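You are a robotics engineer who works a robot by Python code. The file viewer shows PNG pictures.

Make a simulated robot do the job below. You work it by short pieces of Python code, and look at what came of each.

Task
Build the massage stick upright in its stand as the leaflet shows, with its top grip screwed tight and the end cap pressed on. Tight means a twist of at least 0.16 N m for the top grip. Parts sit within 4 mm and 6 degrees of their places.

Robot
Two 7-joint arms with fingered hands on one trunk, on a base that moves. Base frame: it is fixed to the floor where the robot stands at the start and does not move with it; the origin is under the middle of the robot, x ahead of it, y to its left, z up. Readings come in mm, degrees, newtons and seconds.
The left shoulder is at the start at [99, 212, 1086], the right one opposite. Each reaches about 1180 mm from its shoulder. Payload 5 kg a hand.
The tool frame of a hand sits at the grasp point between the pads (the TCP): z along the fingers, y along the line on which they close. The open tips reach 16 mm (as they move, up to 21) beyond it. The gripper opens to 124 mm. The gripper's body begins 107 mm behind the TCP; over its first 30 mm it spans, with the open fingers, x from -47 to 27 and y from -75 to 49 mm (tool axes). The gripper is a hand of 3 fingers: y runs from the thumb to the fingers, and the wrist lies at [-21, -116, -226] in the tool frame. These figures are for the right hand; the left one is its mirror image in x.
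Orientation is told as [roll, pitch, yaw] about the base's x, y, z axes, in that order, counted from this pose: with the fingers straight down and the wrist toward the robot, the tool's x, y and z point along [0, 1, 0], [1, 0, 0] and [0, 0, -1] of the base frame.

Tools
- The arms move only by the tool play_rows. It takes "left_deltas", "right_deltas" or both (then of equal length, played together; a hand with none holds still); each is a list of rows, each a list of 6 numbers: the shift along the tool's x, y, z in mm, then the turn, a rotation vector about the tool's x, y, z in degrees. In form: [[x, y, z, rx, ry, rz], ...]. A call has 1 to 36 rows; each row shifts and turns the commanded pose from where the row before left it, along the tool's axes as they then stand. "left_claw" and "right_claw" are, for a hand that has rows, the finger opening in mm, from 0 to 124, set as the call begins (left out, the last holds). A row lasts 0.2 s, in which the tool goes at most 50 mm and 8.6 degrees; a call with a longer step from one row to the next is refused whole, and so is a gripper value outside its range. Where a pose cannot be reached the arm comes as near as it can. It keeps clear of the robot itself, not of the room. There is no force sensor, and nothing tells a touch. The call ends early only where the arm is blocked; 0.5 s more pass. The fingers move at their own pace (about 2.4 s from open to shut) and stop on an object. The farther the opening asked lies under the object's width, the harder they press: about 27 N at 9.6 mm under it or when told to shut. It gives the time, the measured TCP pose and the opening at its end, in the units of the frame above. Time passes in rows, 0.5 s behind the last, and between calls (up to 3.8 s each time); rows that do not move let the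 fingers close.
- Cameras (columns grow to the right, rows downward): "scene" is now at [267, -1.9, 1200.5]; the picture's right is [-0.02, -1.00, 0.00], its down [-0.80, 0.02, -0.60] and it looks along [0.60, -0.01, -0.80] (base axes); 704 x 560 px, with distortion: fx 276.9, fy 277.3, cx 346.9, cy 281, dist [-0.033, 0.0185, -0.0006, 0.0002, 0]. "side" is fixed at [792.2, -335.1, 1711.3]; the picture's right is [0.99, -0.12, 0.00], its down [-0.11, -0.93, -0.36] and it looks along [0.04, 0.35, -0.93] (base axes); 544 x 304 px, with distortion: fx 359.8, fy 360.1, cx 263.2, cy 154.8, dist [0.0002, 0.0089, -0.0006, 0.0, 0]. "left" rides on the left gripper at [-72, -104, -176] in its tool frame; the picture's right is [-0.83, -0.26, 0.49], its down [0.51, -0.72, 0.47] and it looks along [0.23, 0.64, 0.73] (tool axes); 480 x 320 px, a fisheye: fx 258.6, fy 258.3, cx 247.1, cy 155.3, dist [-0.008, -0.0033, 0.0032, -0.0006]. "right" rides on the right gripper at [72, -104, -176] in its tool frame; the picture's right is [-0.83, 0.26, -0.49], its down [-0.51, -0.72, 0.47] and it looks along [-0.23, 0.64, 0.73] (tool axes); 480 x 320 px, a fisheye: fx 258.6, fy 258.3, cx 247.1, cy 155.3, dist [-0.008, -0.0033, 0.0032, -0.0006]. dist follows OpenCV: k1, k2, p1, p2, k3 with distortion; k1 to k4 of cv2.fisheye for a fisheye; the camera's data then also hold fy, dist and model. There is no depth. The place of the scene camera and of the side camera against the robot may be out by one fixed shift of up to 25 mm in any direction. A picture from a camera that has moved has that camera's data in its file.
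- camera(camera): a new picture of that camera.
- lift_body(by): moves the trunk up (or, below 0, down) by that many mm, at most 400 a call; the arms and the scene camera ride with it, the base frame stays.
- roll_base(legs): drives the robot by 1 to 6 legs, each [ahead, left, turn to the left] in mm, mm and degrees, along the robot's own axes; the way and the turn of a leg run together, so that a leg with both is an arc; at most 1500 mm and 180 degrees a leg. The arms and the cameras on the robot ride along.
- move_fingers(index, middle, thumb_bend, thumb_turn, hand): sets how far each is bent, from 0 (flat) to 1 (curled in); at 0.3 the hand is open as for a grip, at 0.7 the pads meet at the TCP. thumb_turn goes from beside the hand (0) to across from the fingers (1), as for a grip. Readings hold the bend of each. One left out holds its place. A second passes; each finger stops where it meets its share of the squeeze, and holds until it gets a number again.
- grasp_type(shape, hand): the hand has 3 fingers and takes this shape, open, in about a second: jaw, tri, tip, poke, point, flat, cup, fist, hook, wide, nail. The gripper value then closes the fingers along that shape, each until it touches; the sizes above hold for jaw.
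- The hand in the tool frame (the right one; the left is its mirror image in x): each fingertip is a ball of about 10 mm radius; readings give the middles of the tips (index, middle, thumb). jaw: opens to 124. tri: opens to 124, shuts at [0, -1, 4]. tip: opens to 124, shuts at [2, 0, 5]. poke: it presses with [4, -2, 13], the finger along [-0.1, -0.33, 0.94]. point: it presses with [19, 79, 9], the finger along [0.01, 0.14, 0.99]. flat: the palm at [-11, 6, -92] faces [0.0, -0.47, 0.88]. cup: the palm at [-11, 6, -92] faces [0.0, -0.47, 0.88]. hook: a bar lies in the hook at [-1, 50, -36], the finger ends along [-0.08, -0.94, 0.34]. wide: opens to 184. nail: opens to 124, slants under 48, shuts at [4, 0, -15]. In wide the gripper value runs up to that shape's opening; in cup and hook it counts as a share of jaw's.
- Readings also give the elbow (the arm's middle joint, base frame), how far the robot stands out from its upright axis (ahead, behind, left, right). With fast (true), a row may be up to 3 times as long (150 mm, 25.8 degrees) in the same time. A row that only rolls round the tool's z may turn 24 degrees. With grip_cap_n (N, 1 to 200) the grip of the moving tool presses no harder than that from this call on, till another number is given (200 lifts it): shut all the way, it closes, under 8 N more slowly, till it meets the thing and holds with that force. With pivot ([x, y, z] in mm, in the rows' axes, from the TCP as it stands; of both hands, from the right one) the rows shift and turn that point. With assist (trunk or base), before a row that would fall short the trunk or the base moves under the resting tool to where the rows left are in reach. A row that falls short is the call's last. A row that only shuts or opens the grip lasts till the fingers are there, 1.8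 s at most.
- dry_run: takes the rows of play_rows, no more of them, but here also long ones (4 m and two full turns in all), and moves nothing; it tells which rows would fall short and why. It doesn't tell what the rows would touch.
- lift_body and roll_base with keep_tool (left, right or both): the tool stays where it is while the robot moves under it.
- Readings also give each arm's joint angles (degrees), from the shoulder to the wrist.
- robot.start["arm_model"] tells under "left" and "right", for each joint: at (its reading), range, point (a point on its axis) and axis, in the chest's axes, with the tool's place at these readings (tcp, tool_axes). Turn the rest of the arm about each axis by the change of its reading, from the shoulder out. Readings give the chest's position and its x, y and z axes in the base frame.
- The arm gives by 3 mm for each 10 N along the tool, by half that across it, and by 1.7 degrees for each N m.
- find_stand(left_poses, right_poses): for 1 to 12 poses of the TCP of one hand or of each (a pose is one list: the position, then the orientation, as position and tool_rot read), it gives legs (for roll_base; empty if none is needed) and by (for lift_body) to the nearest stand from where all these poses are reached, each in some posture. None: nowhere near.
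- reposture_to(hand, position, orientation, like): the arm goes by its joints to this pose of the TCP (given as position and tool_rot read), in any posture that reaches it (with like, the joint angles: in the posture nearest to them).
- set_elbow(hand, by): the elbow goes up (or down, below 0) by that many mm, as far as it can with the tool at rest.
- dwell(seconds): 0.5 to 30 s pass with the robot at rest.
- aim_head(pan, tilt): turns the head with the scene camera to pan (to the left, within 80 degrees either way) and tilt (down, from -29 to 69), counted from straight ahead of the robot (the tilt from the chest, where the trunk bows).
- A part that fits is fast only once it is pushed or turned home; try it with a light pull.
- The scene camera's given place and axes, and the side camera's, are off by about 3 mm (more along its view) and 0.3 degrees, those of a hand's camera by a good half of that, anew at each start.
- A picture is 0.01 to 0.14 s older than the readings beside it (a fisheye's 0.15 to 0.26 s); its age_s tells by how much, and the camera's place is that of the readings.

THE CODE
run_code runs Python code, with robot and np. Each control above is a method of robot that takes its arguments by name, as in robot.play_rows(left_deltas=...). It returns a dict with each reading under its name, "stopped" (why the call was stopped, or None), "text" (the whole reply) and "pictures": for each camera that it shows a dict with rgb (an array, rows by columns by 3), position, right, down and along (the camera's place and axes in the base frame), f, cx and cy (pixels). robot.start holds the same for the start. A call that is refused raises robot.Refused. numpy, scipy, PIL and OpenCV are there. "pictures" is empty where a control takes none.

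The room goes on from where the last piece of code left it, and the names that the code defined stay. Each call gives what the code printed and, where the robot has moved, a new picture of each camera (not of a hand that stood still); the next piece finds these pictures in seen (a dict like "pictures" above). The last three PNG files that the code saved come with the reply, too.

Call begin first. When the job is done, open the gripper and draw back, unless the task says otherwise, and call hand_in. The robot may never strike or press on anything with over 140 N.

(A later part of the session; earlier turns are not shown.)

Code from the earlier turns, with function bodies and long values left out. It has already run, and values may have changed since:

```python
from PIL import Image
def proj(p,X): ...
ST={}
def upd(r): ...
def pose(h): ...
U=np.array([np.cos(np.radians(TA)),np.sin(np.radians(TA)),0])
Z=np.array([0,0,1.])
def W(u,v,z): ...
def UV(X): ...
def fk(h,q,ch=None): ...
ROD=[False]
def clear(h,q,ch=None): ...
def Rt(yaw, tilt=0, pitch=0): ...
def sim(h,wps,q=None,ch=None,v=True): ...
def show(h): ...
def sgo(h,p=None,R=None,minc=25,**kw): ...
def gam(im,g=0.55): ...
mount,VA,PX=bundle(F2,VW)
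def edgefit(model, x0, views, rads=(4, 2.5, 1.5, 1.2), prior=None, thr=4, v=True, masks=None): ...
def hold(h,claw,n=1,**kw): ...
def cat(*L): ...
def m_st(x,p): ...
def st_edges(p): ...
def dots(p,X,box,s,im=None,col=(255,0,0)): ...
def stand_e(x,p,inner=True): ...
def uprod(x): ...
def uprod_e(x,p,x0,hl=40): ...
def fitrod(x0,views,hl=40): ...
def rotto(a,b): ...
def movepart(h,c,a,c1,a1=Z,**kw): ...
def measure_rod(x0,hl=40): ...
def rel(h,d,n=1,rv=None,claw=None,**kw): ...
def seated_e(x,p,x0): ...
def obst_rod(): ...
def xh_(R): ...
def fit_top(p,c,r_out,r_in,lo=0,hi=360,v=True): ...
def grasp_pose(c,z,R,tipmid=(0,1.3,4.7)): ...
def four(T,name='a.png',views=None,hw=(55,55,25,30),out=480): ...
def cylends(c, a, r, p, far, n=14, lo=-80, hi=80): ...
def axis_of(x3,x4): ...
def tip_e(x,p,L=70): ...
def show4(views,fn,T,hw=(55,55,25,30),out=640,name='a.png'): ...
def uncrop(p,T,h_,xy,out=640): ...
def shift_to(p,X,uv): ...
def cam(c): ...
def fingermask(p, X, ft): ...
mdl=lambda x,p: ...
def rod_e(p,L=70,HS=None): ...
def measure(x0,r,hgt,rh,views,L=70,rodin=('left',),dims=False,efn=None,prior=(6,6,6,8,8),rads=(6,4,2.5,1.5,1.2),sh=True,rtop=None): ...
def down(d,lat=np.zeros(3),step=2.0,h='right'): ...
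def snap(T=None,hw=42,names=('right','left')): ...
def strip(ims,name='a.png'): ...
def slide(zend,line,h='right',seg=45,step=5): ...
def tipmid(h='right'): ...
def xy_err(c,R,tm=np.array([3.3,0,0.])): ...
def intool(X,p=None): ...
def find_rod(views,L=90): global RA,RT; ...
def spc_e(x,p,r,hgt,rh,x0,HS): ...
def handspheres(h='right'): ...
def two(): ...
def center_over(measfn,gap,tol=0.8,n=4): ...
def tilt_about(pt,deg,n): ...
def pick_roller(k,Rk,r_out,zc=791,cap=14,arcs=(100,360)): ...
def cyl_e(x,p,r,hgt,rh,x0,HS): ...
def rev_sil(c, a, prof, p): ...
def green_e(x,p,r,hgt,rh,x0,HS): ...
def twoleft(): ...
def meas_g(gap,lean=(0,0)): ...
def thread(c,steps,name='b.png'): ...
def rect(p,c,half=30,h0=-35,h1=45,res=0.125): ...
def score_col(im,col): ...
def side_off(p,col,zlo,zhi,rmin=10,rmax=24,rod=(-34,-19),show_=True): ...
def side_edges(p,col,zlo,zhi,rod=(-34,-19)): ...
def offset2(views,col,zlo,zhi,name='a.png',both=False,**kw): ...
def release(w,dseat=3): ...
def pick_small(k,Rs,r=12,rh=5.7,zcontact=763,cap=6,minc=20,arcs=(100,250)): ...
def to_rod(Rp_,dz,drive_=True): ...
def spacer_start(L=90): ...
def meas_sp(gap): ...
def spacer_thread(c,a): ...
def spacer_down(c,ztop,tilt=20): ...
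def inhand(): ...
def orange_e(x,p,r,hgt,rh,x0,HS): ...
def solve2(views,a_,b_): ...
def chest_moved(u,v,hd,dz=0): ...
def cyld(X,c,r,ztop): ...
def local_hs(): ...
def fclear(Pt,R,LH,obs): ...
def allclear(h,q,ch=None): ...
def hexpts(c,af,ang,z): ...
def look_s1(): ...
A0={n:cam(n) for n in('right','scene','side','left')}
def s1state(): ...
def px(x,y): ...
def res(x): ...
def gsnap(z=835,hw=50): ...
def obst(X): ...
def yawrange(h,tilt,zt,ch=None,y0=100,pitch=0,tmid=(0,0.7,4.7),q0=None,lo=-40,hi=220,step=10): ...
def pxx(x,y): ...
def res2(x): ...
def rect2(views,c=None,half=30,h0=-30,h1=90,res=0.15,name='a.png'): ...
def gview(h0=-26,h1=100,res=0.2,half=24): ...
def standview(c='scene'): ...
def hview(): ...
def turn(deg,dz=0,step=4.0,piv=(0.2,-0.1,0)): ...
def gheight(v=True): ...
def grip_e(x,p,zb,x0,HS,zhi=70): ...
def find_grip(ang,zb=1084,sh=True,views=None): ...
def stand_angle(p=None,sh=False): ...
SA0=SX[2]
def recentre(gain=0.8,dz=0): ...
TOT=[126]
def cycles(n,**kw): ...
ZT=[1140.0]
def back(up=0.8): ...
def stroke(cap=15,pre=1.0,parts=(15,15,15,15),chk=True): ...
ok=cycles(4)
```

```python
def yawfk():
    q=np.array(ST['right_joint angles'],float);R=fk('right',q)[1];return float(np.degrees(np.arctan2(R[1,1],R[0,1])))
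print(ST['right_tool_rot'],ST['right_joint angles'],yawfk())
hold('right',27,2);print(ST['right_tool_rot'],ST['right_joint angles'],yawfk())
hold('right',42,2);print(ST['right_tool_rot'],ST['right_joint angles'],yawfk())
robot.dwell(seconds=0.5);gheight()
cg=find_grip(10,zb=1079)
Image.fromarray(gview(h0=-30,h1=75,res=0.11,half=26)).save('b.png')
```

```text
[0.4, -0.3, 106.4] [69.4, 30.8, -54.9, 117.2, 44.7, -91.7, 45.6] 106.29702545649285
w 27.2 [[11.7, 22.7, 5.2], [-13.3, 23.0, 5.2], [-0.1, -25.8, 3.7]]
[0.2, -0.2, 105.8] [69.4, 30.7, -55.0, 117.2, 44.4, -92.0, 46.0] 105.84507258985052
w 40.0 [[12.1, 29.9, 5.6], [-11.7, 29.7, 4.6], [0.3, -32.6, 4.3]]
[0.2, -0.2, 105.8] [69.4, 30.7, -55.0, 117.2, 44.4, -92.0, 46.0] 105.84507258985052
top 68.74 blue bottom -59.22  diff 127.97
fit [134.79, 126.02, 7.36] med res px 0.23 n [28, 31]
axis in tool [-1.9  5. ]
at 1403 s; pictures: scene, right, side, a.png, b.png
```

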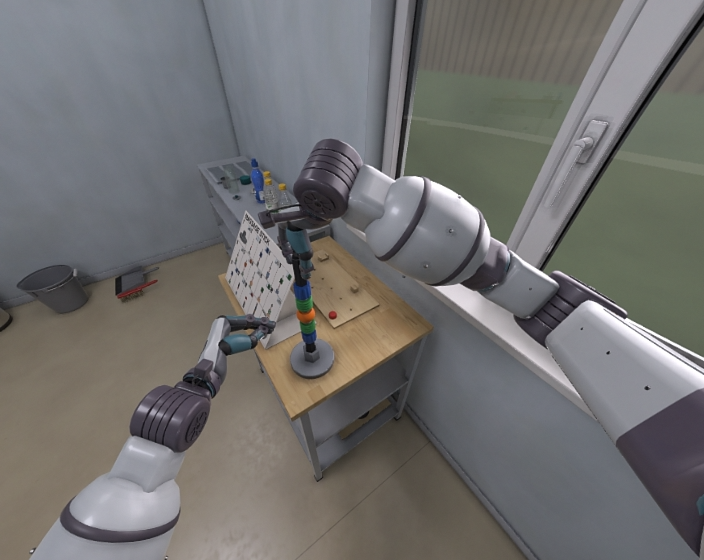

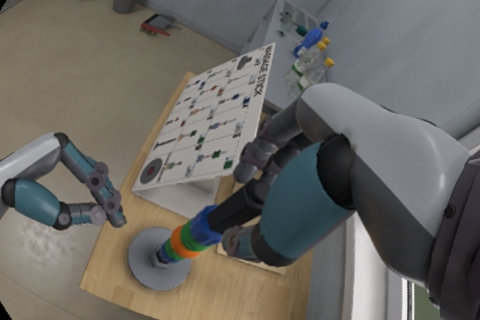

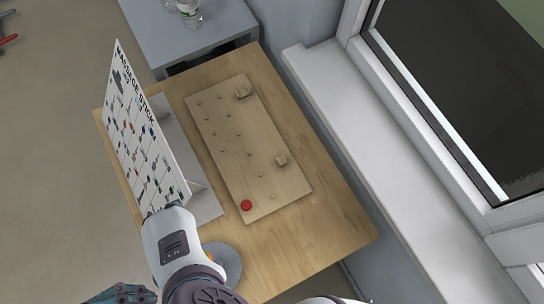

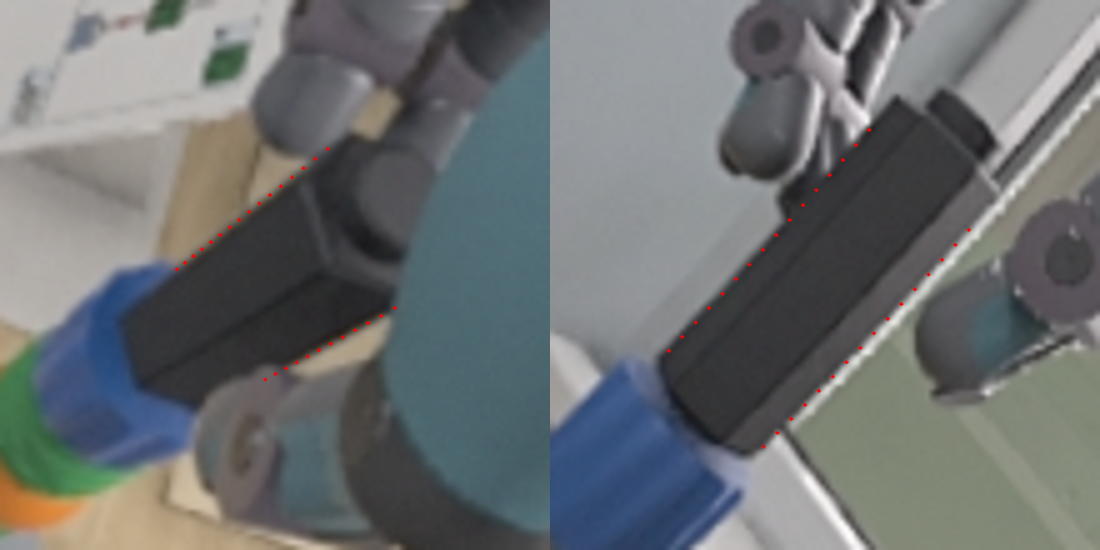

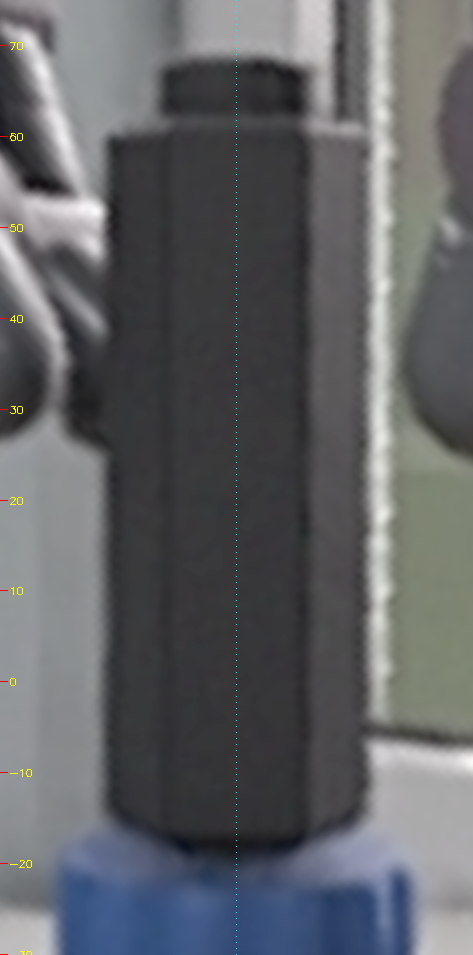

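```python
AXIS=W(131.8,123.0,0)
turn(-(173-ST['right_tool_rot'][2]),step=6);recentre(0.8,dz=max(0.01,pose('right')[0][2]-1135))
cg=find_grip(2,zb=1079,sh=False)
ims=[gview()]
hold('right',28,1);hold('right',0,3,grip_cap_n=21)
y0=ST['right_tool_rot'][2];f0=yawfk();tot=0;print(y0,f0)
for i in range(6):
    turn(3,step=1.5);tot+=3
    lag=ST['right_tool_rot'][2]-(y0-tot);lag2=yawfk()-(f0-tot);robot.dwell(seconds=0.5);a_=stand_angle()-SA0
    print('   cmd',tot,'lag %.2f %.2f -> %.2f Nm  stand %.1f'%(lag,lag2,(lag+lag2)/2/1.7,a_))
    if i%2==1: ims.append(gview())
    if (lag+lag2)/2>0.7 or abs(a_)>2: break
ims.append(gview());Image.fromarray(np.hstack(ims)).save('a.png')
```

```text
turn -67.2 -> -67.2 [ 132.6  122.4 1137.1] [0.0, -0.2, 173.0] w 40.3 [[12.1, 29.9, 5.6], [-11.7, 29.7, 4.6], [0.3, -32.6, 4.3]] None
down 2.099999999999909 err uvz [ 1.1 -0.4  0.6] at [ 133.1  122.5 1135.6] [-0.1, -0.2, 173.0] w 40.3
fit [130.25, 123.63, 1.84] med res px 0.2 n [27, 26]
axis in tool [0.4 3. ]
w 29.0 [[12.0, 24.9, 5.2], [-11.9, 22.9, 5.1], [0.7, -22.2, 2.5]]
w 22.0 [[11.9, 20.3, 5.2], [-13.6, 17.6, 4.4], [0.2, -18.9, 2.5]]
173.0 172.9679463720589
turn 3 -> 3.0 [ 132.3  122.  1134.1] [0.2, -0.3, 170.0] w 21.5 [[13.4, 19.6, 3.7], [-13.6, 17.6, 4.4], [0.2, -18.9, 2.5]] None
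   cmd 3 lag 0.00 -0.00 -> -0.00 Nm  stand 0.0
turn 3 -> 3.0 [ 131.7  121.8 1134. ] [0.0, -0.4, 167.0] w 21.5 [[13.4, 19.6, 3.7], [-13.6, 17.6, 4.4], [-1.8, -18.2, 3.3]] None
   cmd 6 lag 0.00 0.02 -> 0.01 Nm  stand 0.2
turn 3 -> 2.9 [ 132.7  121.8 1134. ] [0.1, -0.4, 164.1] w 21.6 [[13.4, 19.6, 3.7], [-13.6, 17.6, 4.4], [-1.8, -18.2, 3.3]] None
   cmd 9 lag 0.10 0.14 -> 0.07 Nm  stand 0.3
turn 3 -> 2.8 [ 132.5  121.6 1134.2] [0.3, -0.6, 161.3] w 20.8 [[12.7, 20.5, 3.6], [-12.1, 18.5, 4.0], [-2.1, -18.5, 2.7]] None
   cmd 12 lag 0.30 0.28 -> 0.17 Nm  stand 0.2
turn 3 -> 3.2 [ 132.4  121.7 1134.2] [0.3, 0.0, 158.1] w 20.1 [[11.4, 20.0, 5.1], [-11.4, 16.6, 4.4], [-1.0, -19.5, 3.0]] None
   cmd 15 lag 0.10 0.18 -> 0.08 Nm  stand 0.1
turn 3 -> 2.6 [ 132.2  122.  1134.1] [0.3, 0.0, 155.5] w 20.2 [[11.4, 20.0, 5.1], [-11.4, 16.6, 4.4], [-0.9, -18.1, 2.6]] None
   cmd 18 lag 0.50 0.68 -> 0.35 Nm  stand 0.1
at 1420 s; pictures: scene, right, side, a.png
```

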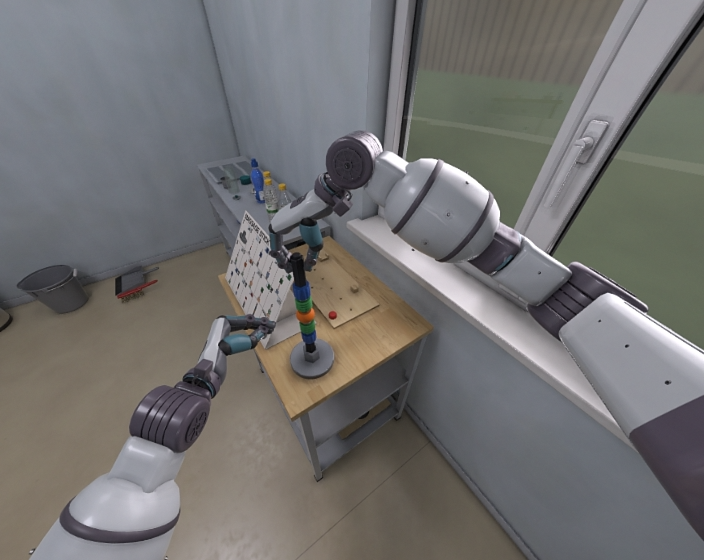

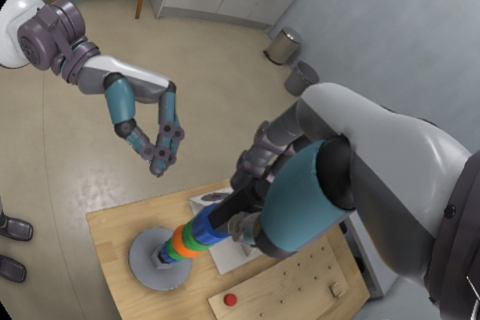

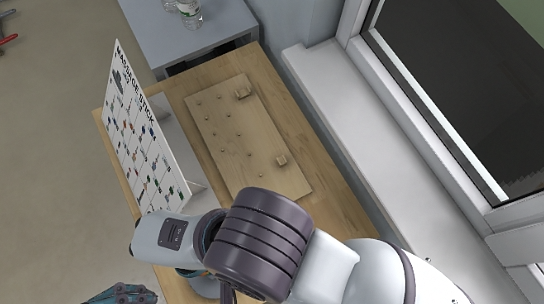

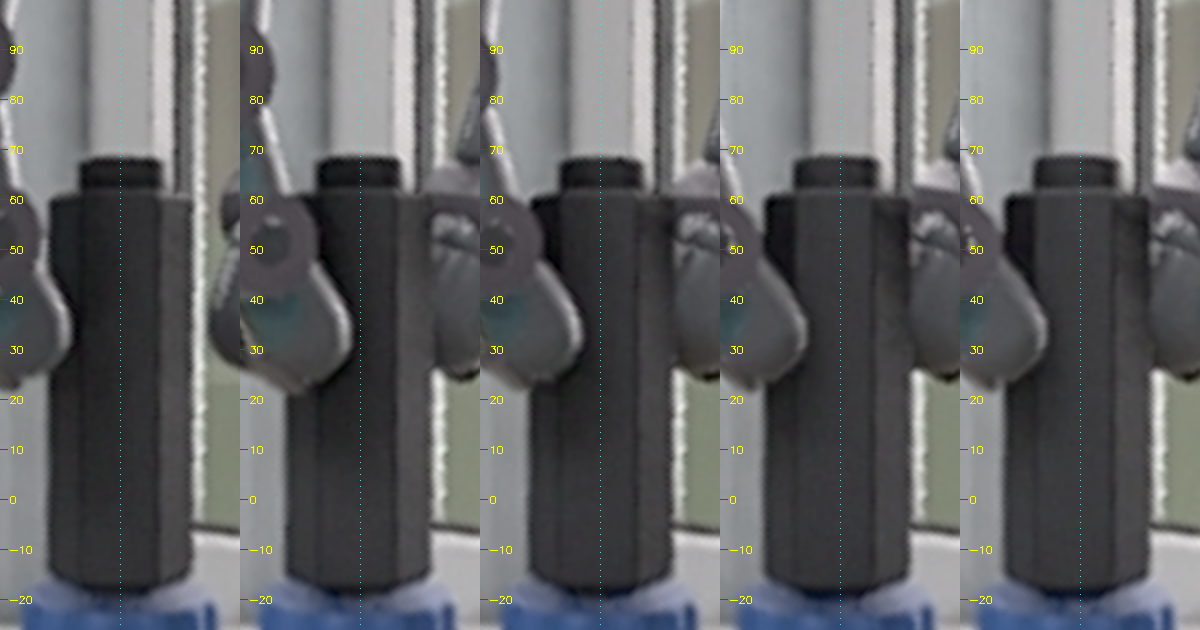

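```python
show('right');ims=[]
for i in range(4):
    turn(2.5,step=1.25);tot+=2.5
    lag=ST['right_tool_rot'][2]-(y0-tot);lag2=yawfk()-(f0-tot);robot.dwell(seconds=0.5);a_=stand_angle()-SA0
    print('   cmd',tot,'lag %.2f %.2f -> %.2f Nm  stand %.1f'%(lag,lag2,(lag+lag2)/2/1.7,a_))
    ims.append(gview())
    if (lag+lag2)/2>0.8 or abs(a_)>2: break
ya,fa=ST['right_tool_rot'][2],yawfk()
hold('right',30,2);hold('right',44,2);print('spring-back',ya-ST['right_tool_rot'][2],fa-yawfk(),'vs command',ST['right_tool_rot'][2]-(y0-tot))
ims.append(gview());gheight();Image.fromarray(np.hstack(ims)).save('a.png')
```

```text
right UV [ 132.2  122.  1134.1] [  0.3   0.  155.5] w 20.2 j [ 71.  33. -53. 106.  77. -78.  -9.] elb [ 432. -301. 1190.] (53, 'wall', 'upper') t 1418.1
turn 2.5 -> 2.6 [ 132.5  121.9 1134.1] [-0.1, 0.0, 152.9] w 19.5 [[11.4, 20.0, 5.1], [-12.3, 16.1, 3.6], [-0.9, -18.1, 2.6]] None
   cmd 20.5 lag 0.40 0.49 -> 0.26 Nm  stand 0.3
turn 2.5 -> 2.2 [ 133.1  121.6 1134.4] [0.2, -0.2, 150.7] w 18.8 [[11.4, 20.0, 5.1], [-12.3, 16.1, 3.6], [-0.9, -18.1, 2.6]] None
   cmd 23.0 lag 0.70 0.71 -> 0.41 Nm  stand 0.1
turn 2.5 -> 2.8 [ 132.6  121.5 1134.4] [0.2, -0.3, 147.9] w 18.8 [[13.6, 20.5, 5.1], [-12.0, 16.2, 4.6], [-0.7, -18.4, 3.3]] None
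   cmd 25.5 lag 0.40 0.52 -> 0.27 Nm  stand 0.2
turn 2.5 -> 2.4 [ 132.8  121.1 1134.4] [0.2, -0.1, 145.5] w 18.0 [[12.8, 19.1, 4.8], [-12.0, 16.2, 4.6], [-0.7, -18.4, 3.3]] None
   cmd 28.0 lag 0.50 0.56 -> 0.31 Nm  stand 0.2
w 29.1 [[11.6, 24.8, 6.0], [-11.9, 24.3, 5.6], [0.4, -26.1, 4.1]]
w 41.7 [[12.4, 32.0, 4.0], [-12.3, 31.7, 4.7], [-0.2, -32.3, 4.6]]
spring-back 0.6999999999999886 0.6720955664634971 vs command -0.19999999999998863
top 68.71 blue bottom -58.95  diff 127.66
at 1430 s; pictures: scene, right, side, a.png
```

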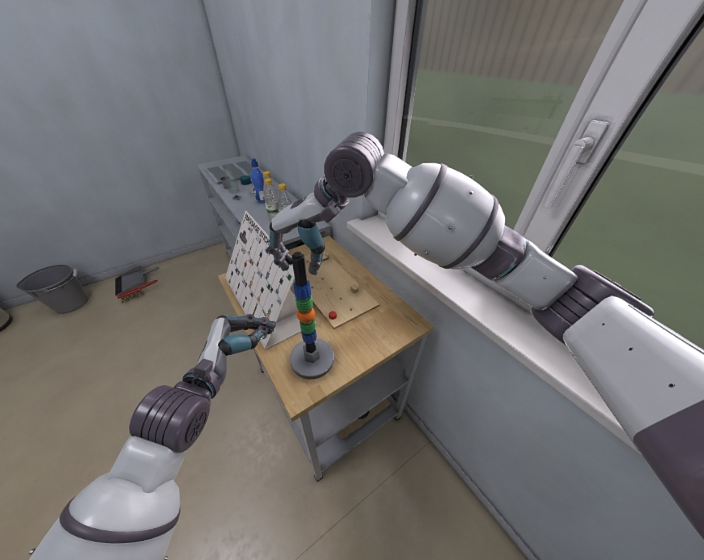

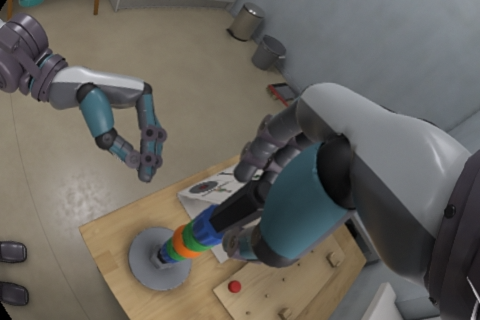

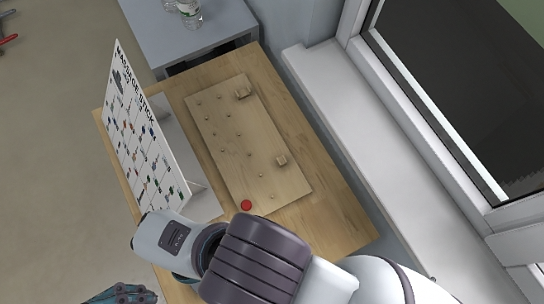

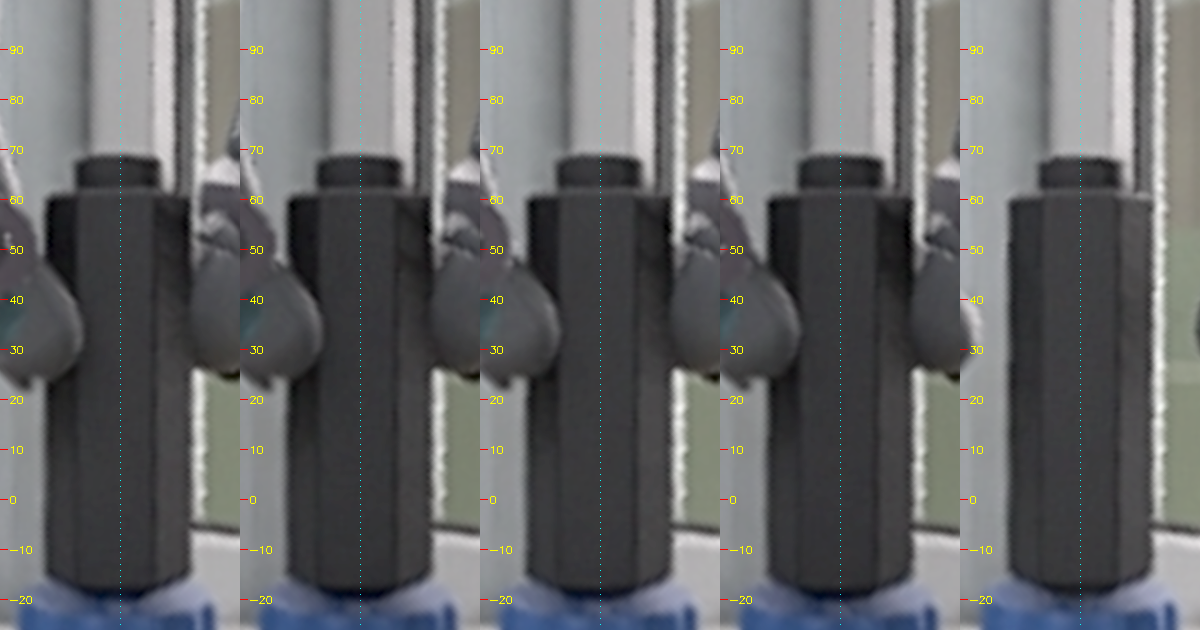

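```python
sgo('right',pose('right')[0]+Z*62,None,smm=7)
ROD[0]=1170
upd(robot.set_elbow(hand='right',by=-60));show('right')
sgo('right',W(225,140,1200),Rt(125,0),smm=10,sdeg=2,minc=5)
sgo('right',W(310,200,1080),Rt(100,0),smm=12,sdeg=2,minc=15)
Rc=Rt(100,0)
sim('right',[(PX['red']+Z*90,Rc),(np.r_[PX['red'][:2],765],Rc)])
sgo('right',W(300,222,900),Rc,smm=12,sdeg=2)
robot.dwell(seconds=0.6)
vs=[cam('right'),cam('scene'),cam('side'),cam('left')];ims=[]
for p in vs:
    c_=proj(p,PX['red']).astype(int);h_=24 if p['name']=='right' else 14
    ims.append(np.array(Image.fromarray(gam(p['rgb'],.7)).crop((c_[0]-h_,c_[1]-h_,c_[0]+h_,c_[1]+h_)).resize((420,420),Image.BICUBIC)))
strip(ims)
```

```text
right UV [ 133.   123.  1195.4] [  0.2  -0.2 144.8] w 41.7 j [ 75.  33. -52. 109.  73. -82.   5.] elb [ 439. -287. 1214.] (49, 'wall', 'upper') t 1432.4
right UV [ 133.7  122.3 1194.4] [  0.2  -0.3 144.8] w 41.8 j [ 67.  26. -40. 109.  67. -92.   2.] elb [ 395. -272. 1155.] (91, 'wall', 'upper') t 1433.5
right UV [ 224.3  141.1 1201.7] [ -0.1   0.3 125.1] w 41.8 j [ 68.  30. -38. 107.  59. -92.  12.] elb [ 421. -293. 1166.] (67, 'wall', 'upper') t 1436.0
right UV [ 308.7  197.5 1081.5] [  0.2   0.1 100.3] w 41.8 j [ 61.  29. -40.  97.  40. -84.  26.] elb [ 403. -312. 1124.] (84, 'wall', 'upper') t 1439.3
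sim ok True worst (8, 'rod', 'cam') margin 33 [ 47.5  20.9 -48.3  74.3  25.6 -55.   24.6] [ 315.7 -327.4 1022.2]
right UV [300.8 226.  900. ] [-0.1 -0.4 99.8] w 41.8 j [ 52.  26. -45.  86.  31. -67.  24.] elb [ 359. -326. 1057.] (34, 'rod', 'cam') t 1442.9
at 1444 s; pictures: scene, right, side, a.png
```

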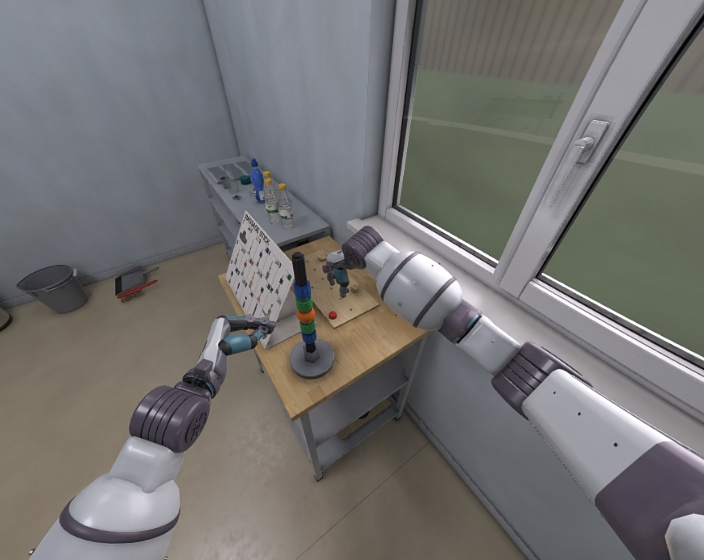

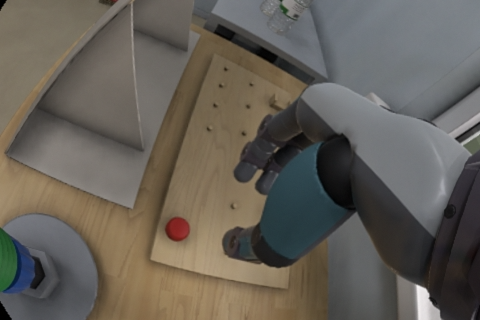

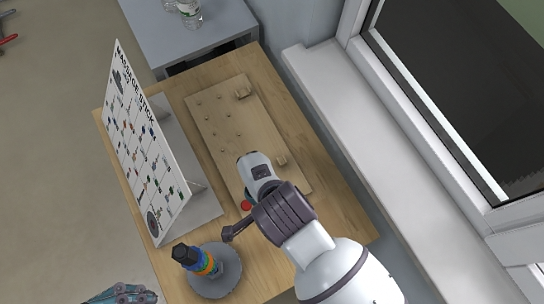

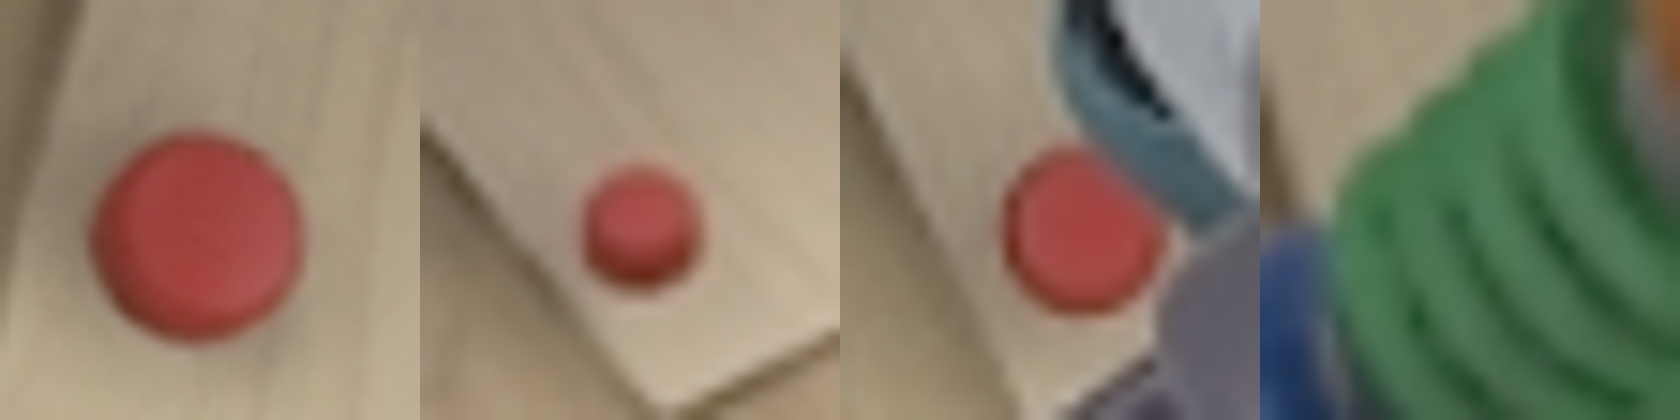

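```python
def cap_e(x,p):
    c=W(x[0],x[1],769.5);t=c+Z*x[3]
    return cat(cylends(t,Z,x[2]-0.3,p,True,20,-80,80),cylends(c,Z,x[2],p,False,20,-80,80))
vv=[vs[0],A0['right']];ims=[]
for p in vv:
    x=edgefit(cap_e,[274,228,13,15],[p],rads=(5,3,2,1.5),prior=[6,6,2,5])
    c_=proj(p,W(x[0],x[1],777)).astype(int);ims.append(dots(p,cap_e(x,p)[0],(c_[0]-30,c_[1]-30,c_[0]+30,c_[1]+30),8) if c_[1]+30<320 else dots(p,cap_e(x,p)[0],(c_[0]-30,260,c_[0]+30,320),8))
    if p is vs[0]: CX=x
strip(ims)
```

```text
fit [272.92, 228.36, 14.34, 12.2] med res px 0.1 n [40]
fit [271.65, 227.08, 14.32, 12.33] med res px 0.11 n [38]
at 1444 s; pictures: a.png
```

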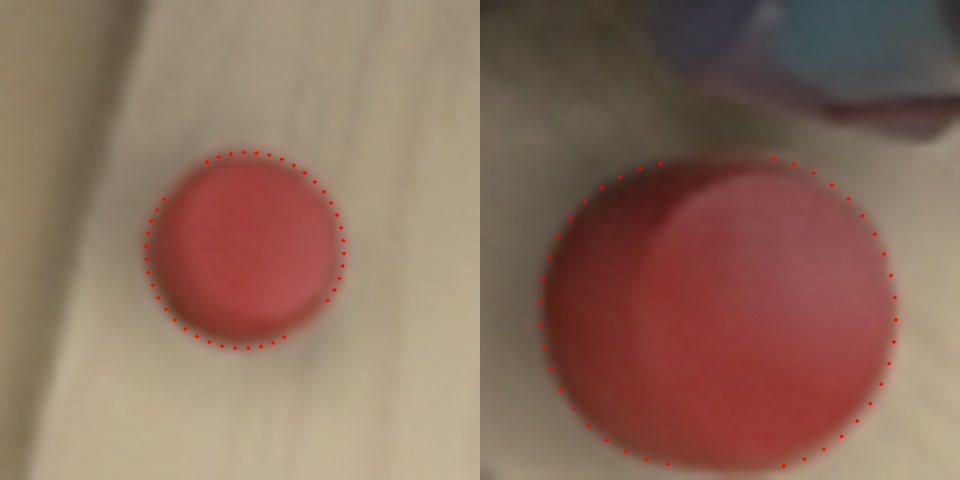

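```python
PX['red']=W(CX[0],CX[1],782)
Rc=Rt(126,0);tm=np.array([3.6,-0.3,0]);Pt=np.r_[PX['red'][:2],764]-Rc@tm
ok,w,q=sim('right',[(Pt+Z*120,Rc),(Pt,Rc)]);print(allclear('right',q))
upd(robot.grasp_type(shape='nail',hand='right'));hold('right',38,3,grip_cap_n=6)
sgo('right',Pt+Z*110+U*15,Rc,smm=8,sdeg=2)
sgo('right',Pt+Z*55,Rc,smm=8,sdeg=2)
def fit_cap(c,sh=None):
    robot.dwell(seconds=0.5);p=cam('right');x0=UV(c)[:2];HS=handspheres()
    M=fingermask(p,cap_e(np.r_[x0,14.3,12.3],p)[0],HS)
    f=lambda x,p:tuple(e[M] for e in cap_e(np.r_[x,14.3,12.3],p))
    x=edgefit(f,x0,[p],rads=(4,3,2,1.5),prior=[5,5]);c=W(x[0],x[1],782);print('offset in tool',(intool(c)-tm)[:2])
    if sh is not None:
        c_=proj(p,c).astype(int);sh.append(dots(p,f(x,p)[0],(c_[0]-42,c_[1]-42,c_[0]+42,c_[1]+42),5)[:420,:420])
    return c
ims=[];c=fit_cap(PX['red'],ims);strip(ims)
```

```text
sim ok True worst (37, 'rod', 'cam') margin 46 [ 51.3  22.6 -50.   68.1  52.  -49.9 -13.5] [ 335.4 -316.5 1045.1]
{'wall': (143, 'fore'), 'sill': (112, 'fore'), 'table': (69, 'hand'), 'leaf': (132, 'fore'), 'gus': (115, 'hand'), 'shelf': (487, 'hand'), 'rod': (58, 'cam')}
w 37.4 [[3.6, 27.9, -15.1], [-13.3, -4.2, -58.2], [3.0, -30.2, -15.9]]
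right UV [292.3 229.8 874.2] [ -0.1   0.2 125.9] w 38.0 j [ 55.  26. -48.  78.  53. -60.  -9.] elb [ 372. -319. 1076.] (72, 'rod', 'cam') t 1450.0
right UV [276.3 228.6 816.7] [  0.3  -0.1 125.9] w 38.0 j [ 52.  24. -48.  74.  52. -55. -10.] elb [ 351. -321. 1053.] (58, 'rod', 'cam') t 1451.8
fit [273.46, 228.41] med res px 0.18 n [36]
offset in tool [-0.9  0.7]
at 1452 s; pictures: scene, right, side, a.png
```

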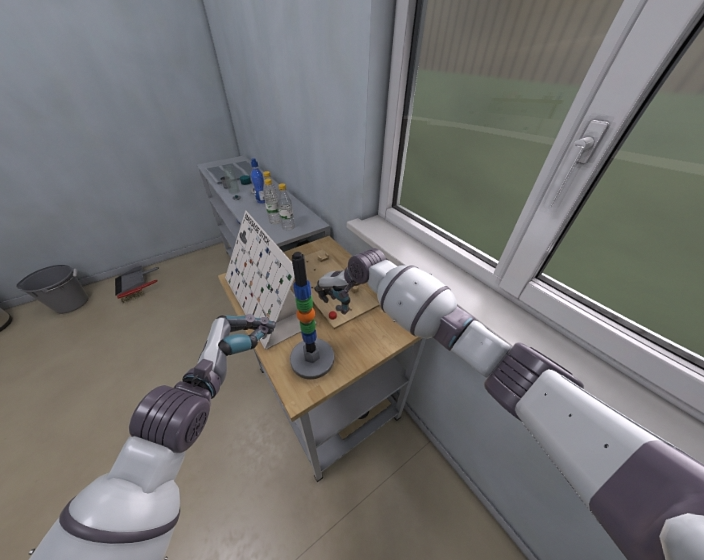

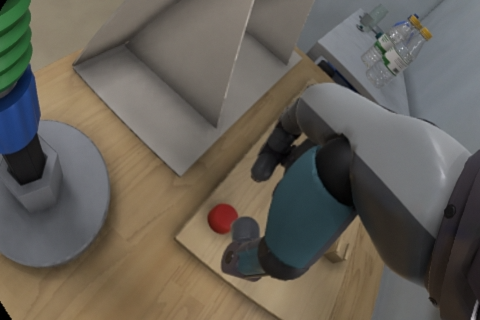

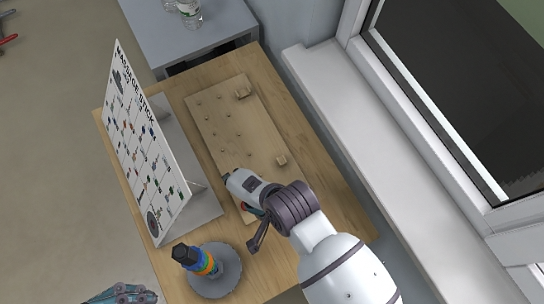

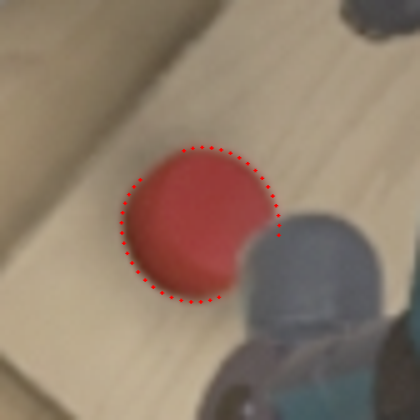

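```python
ims=[]
for zt in (790,777,769):
    off=intool(c)-tm;lat=pose('right')[1]@np.r_[off[:2],0]*0.6;lat[2]=0
    e=down(pose('right')[0][2]-zt,lat,step=3);c=fit_cap(c,ims)
down(2.5,step=1.25);down(2,step=1);c=fit_cap(c,ims)
strip(ims)
```

```text
down 26.700000000000045 err uvz [ 0.6 -1.7  0.4] at [277.4 227.5 790.4] [0.3, -0.1, 125.9] w 38.0
fit [273.94, 227.39] med res px 0.2 n [36]
offset in tool [-0.3  1.1]
down 13.399999999999977 err uvz [-2.   2.5  1.2] at [275.4 230.6 778.2] [0.3, -0.1, 126.0] w 38.0
fit [274.52, 228.06] med res px 0.12 n [33]
offset in tool [-2.1 -1.9]
down 9.200000000000045 err uvz [ 0.6 -2.2 -1.7] at [277.5 227.6 767.3] [0.3, -0.1, 125.9] w 38.0
fit [273.7, 227.81] med res px 0.22 n [40]
offset in tool [0.2 1.5]
down 2.5 err uvz [0.7 2.  1.6] at [278.2 229.6 766.4] [0.3, -0.2, 125.9] w 38.0
down 2 err uvz [-0.3 -1.9  1.8] at [277.9 227.7 766.2] [0.3, -0.3, 125.8] w 38.5
fit [273.15, 228.61] med res px 0.19 n [40]
offset in tool [0.9 2.4]
at 1460 s; pictures: scene, right, side, a.png
```

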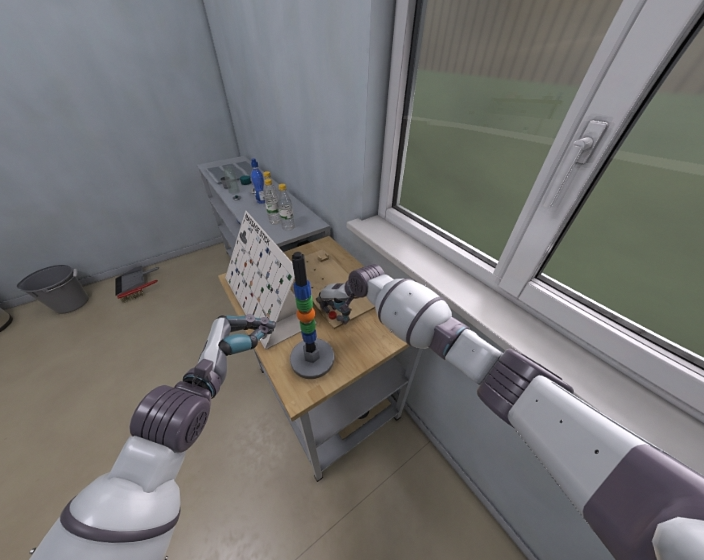

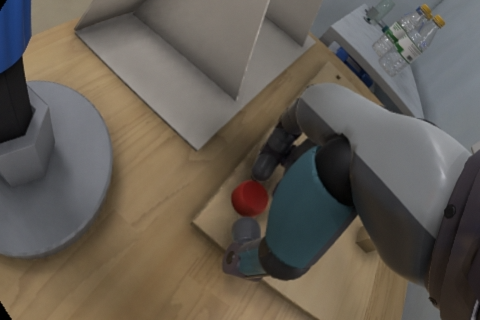

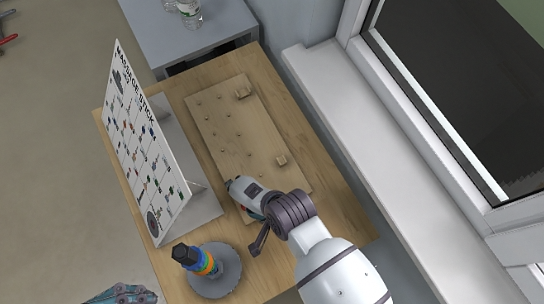

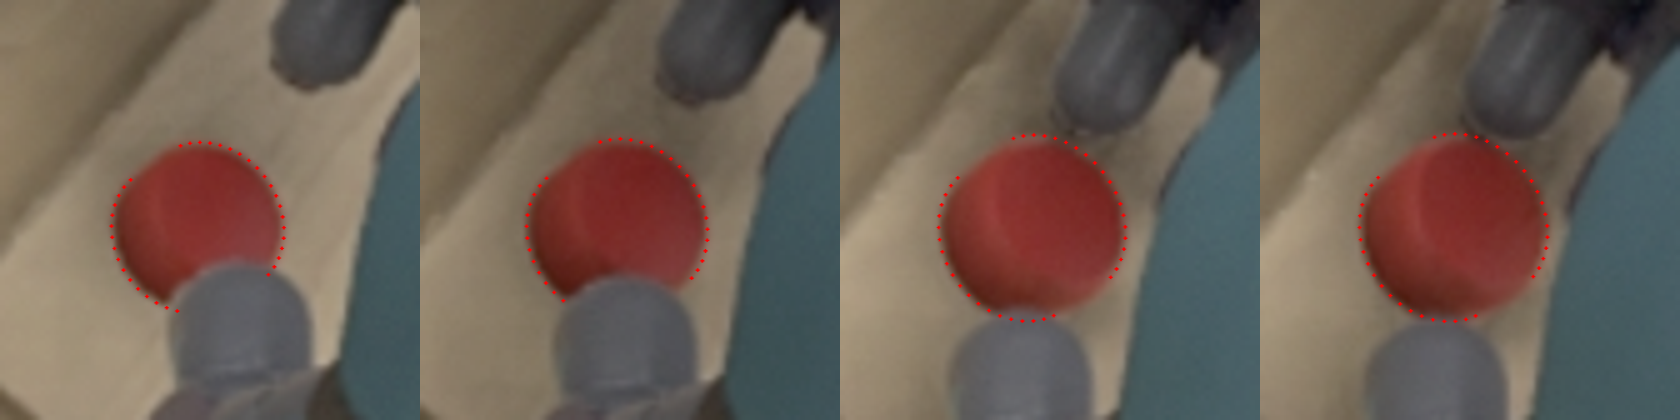

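```python
hold('right',0,3,grip_cap_n=7);ims=[snap(names=('right','scene'))]
rel('right',Z*16,3);ims.append(snap(names=('right','scene')));print(ST['right_fingertips'])
rel('right',Z*40+U*8,6);ims.append(snap(names=('right','scene')));print(ST['right_fingertips'])
strip(ims)
```

```text
w 24.9 [[4.9, 20.8, -14.8], [-12.8, -4.7, -64.9], [3.3, -24.8, -17.5]]
right UV [278.3 227.3 777.8] [  0.2  -0.1 125.9] w 23.1 j [ 51.  23. -49.  70.  52. -51. -13.] elb [ 341. -319. 1045.] (60, 'rod', 'cam') t 1463.5
[[4.3, 20.4, -15.2], [-12.7, -3.4, -70.0], [3.3, -24.8, -17.5]]
right UV [285.7 226.2 820.8] [  0.2  -0.1 125.9] w 23.1 j [ 53.  25. -48.  74.  52. -55. -11.] elb [ 351. -322. 1056.] (68, 'rod', 'cam') t 1465.5
[[4.3, 20.4, -15.2], [-12.7, -3.4, -70.0], [3.3, -24.8, -17.5]]
at 1466 s; pictures: scene, right, side, a.png
```

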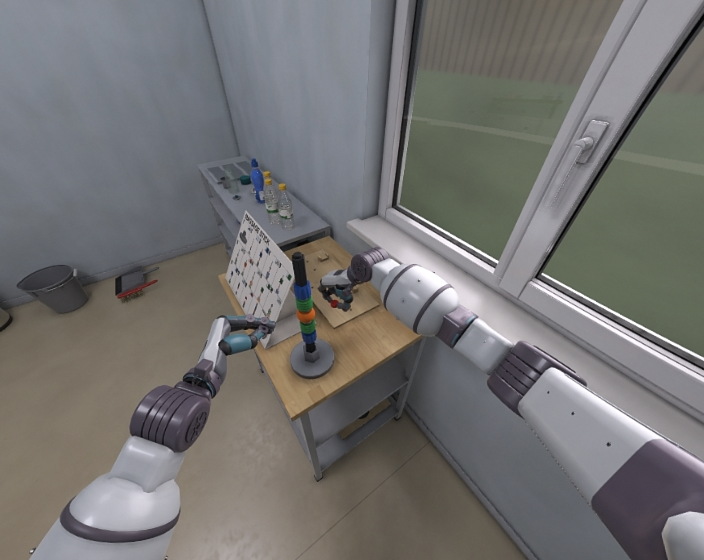

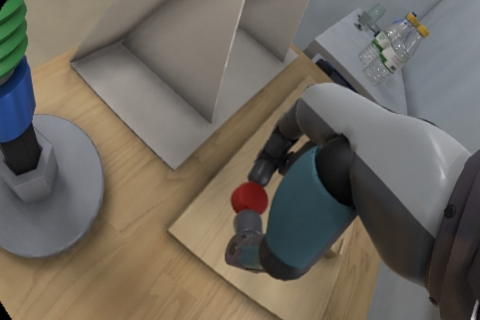

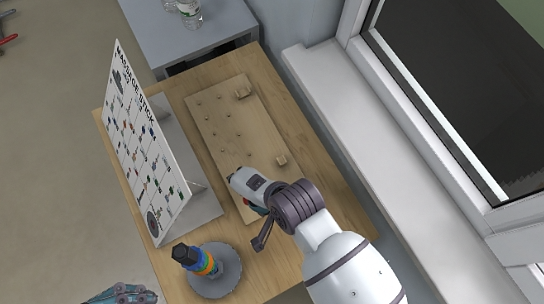

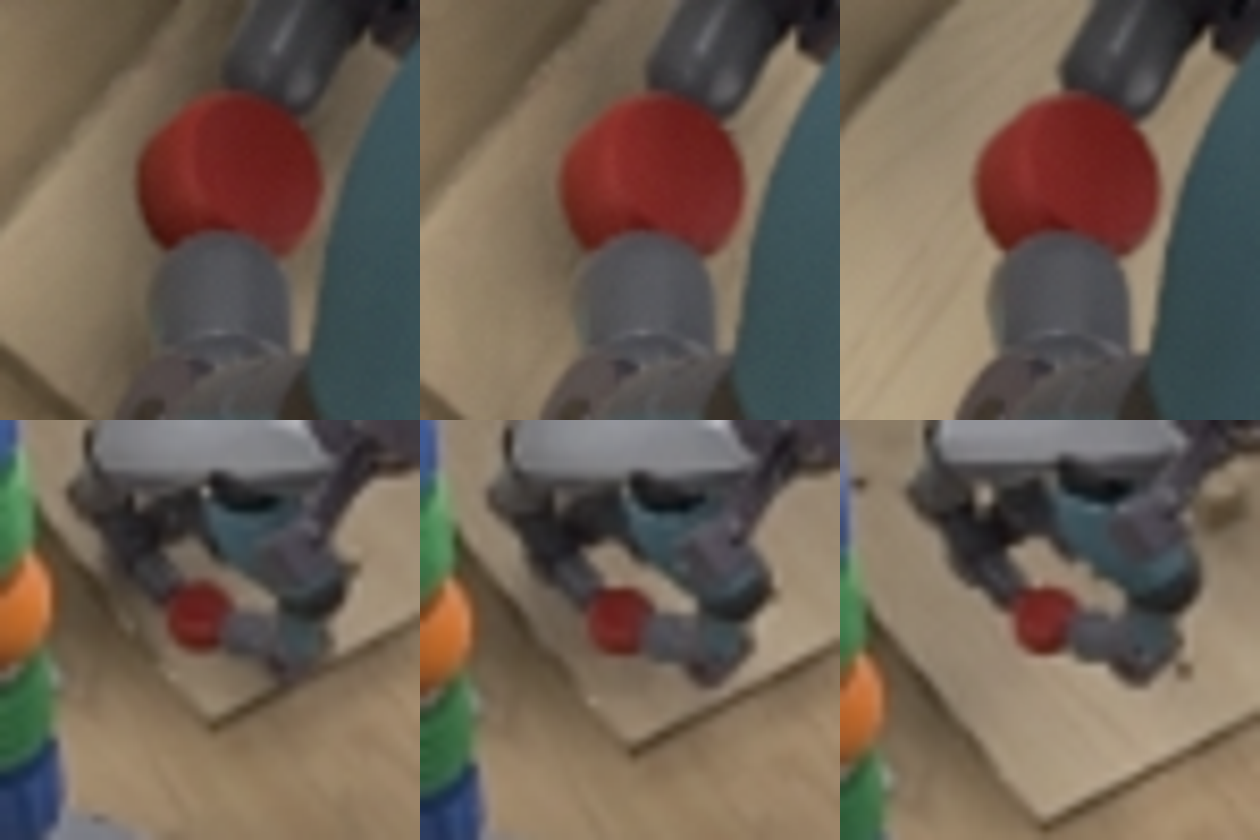

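```python
sgo('right',W(305,215,1000),None,smm=12)
sgo('right',W(270,170,1205),Rt(131,0),smm=12,sdeg=2)
ROD[0]=0
GT=W(131.2,124.0,1164.8)
Rc=Rt(131,0)
sgo('right',GT+Z*35-Rc@tm,Rc,smm=9,sdeg=2)
print(ST['right_fingertips'])
vs=twoleft();rect2(vs[1:],c=GT,half=32,h0=-20,h1=70,res=0.09)
```

```text
right UV [305.3 214.8 998.5] [  0.3  -0.2 125.9] w 23.1 j [ 61.  30. -45.  86.  57. -69.  -4.] elb [ 404. -319. 1119.] (80, 'wall', 'upper') t 1469.7
right UV [ 270.4  171.2 1203.5] [ -0.2   0.1 131. ] w 22.9 j [ 72.  32. -41.  97.  66. -86.   1.] elb [ 432. -296. 1200.] (50, 'wall', 'upper') t 1473.7
right UV [ 132.8  126.7 1201.9] [ -0.2   0.1 131. ] w 22.7 j [ 70.  28. -45. 112.  60. -91.  18.] elb [ 408. -269. 1178.] (76, 'wall', 'upper') t 1477.3
[[4.3, 20.4, -15.2], [-12.7, -3.4, -70.0], [3.3, -24.8, -17.5]]
at 1482 s; pictures: scene, right, left, side, a.png
```

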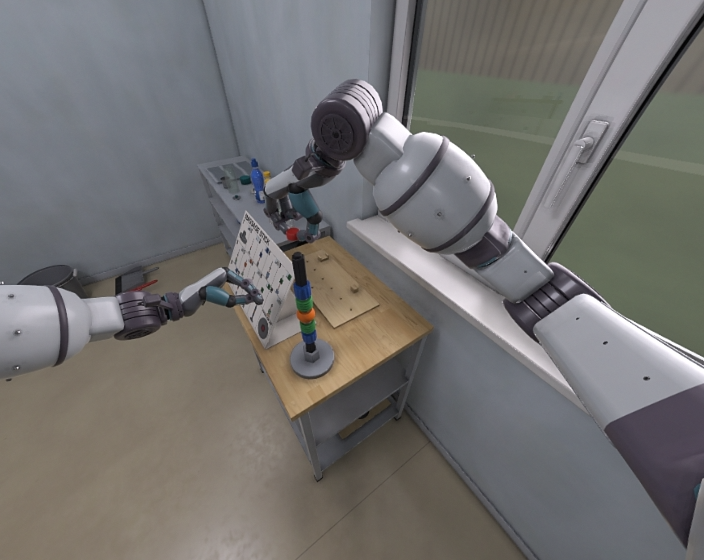

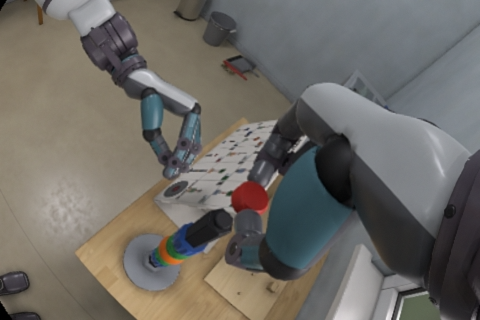

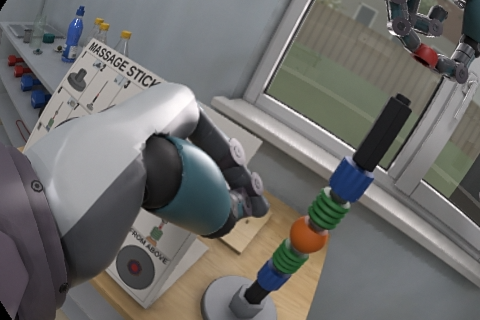

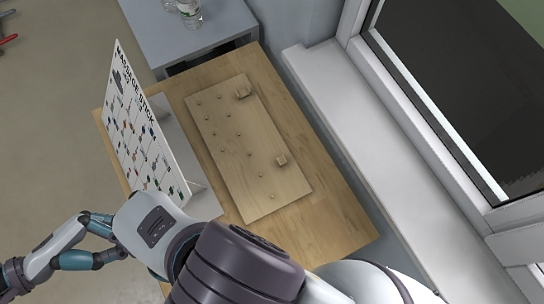

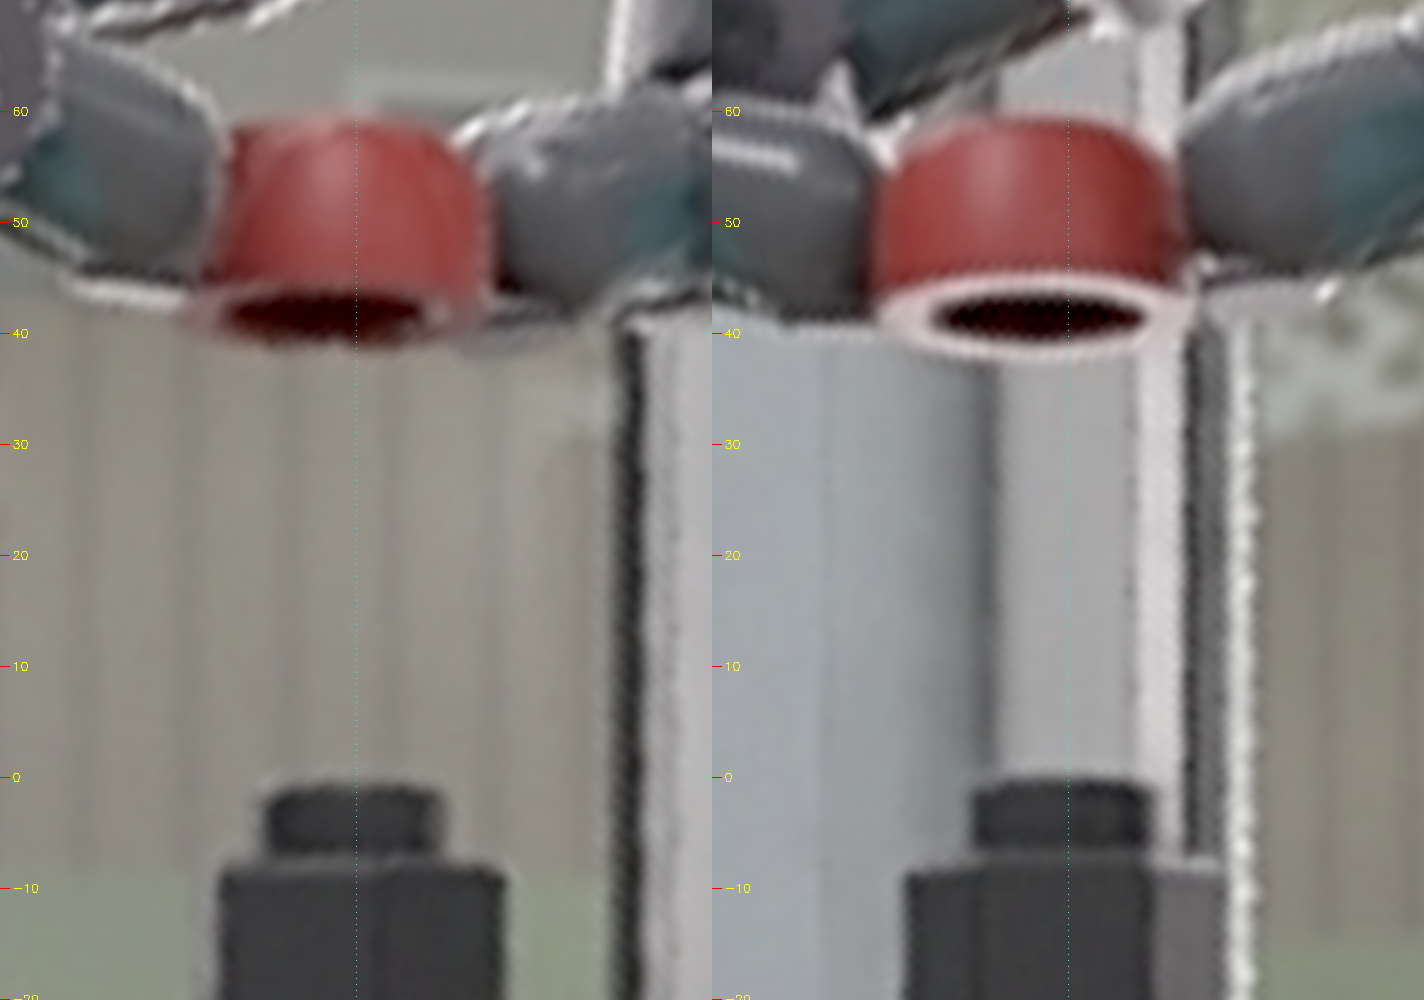

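```python
d=solve2(vs[1:],-2.6,-2.3)
down(37,-d,step=4)
vs=twoleft();rect2(vs[1:],c=GT,half=26,h0=-18,h1=26,res=0.065)
```

```text
d uv -0.09203466809321403 2.654233598758975
down 37 err uvz [-0.2 -0.2 -0.5] at [ 132.7  124.  1164.5] [-0.2, 0.1, 131.0] w 22.7
at 1489 s; pictures: scene, right, left, side, a.png
```

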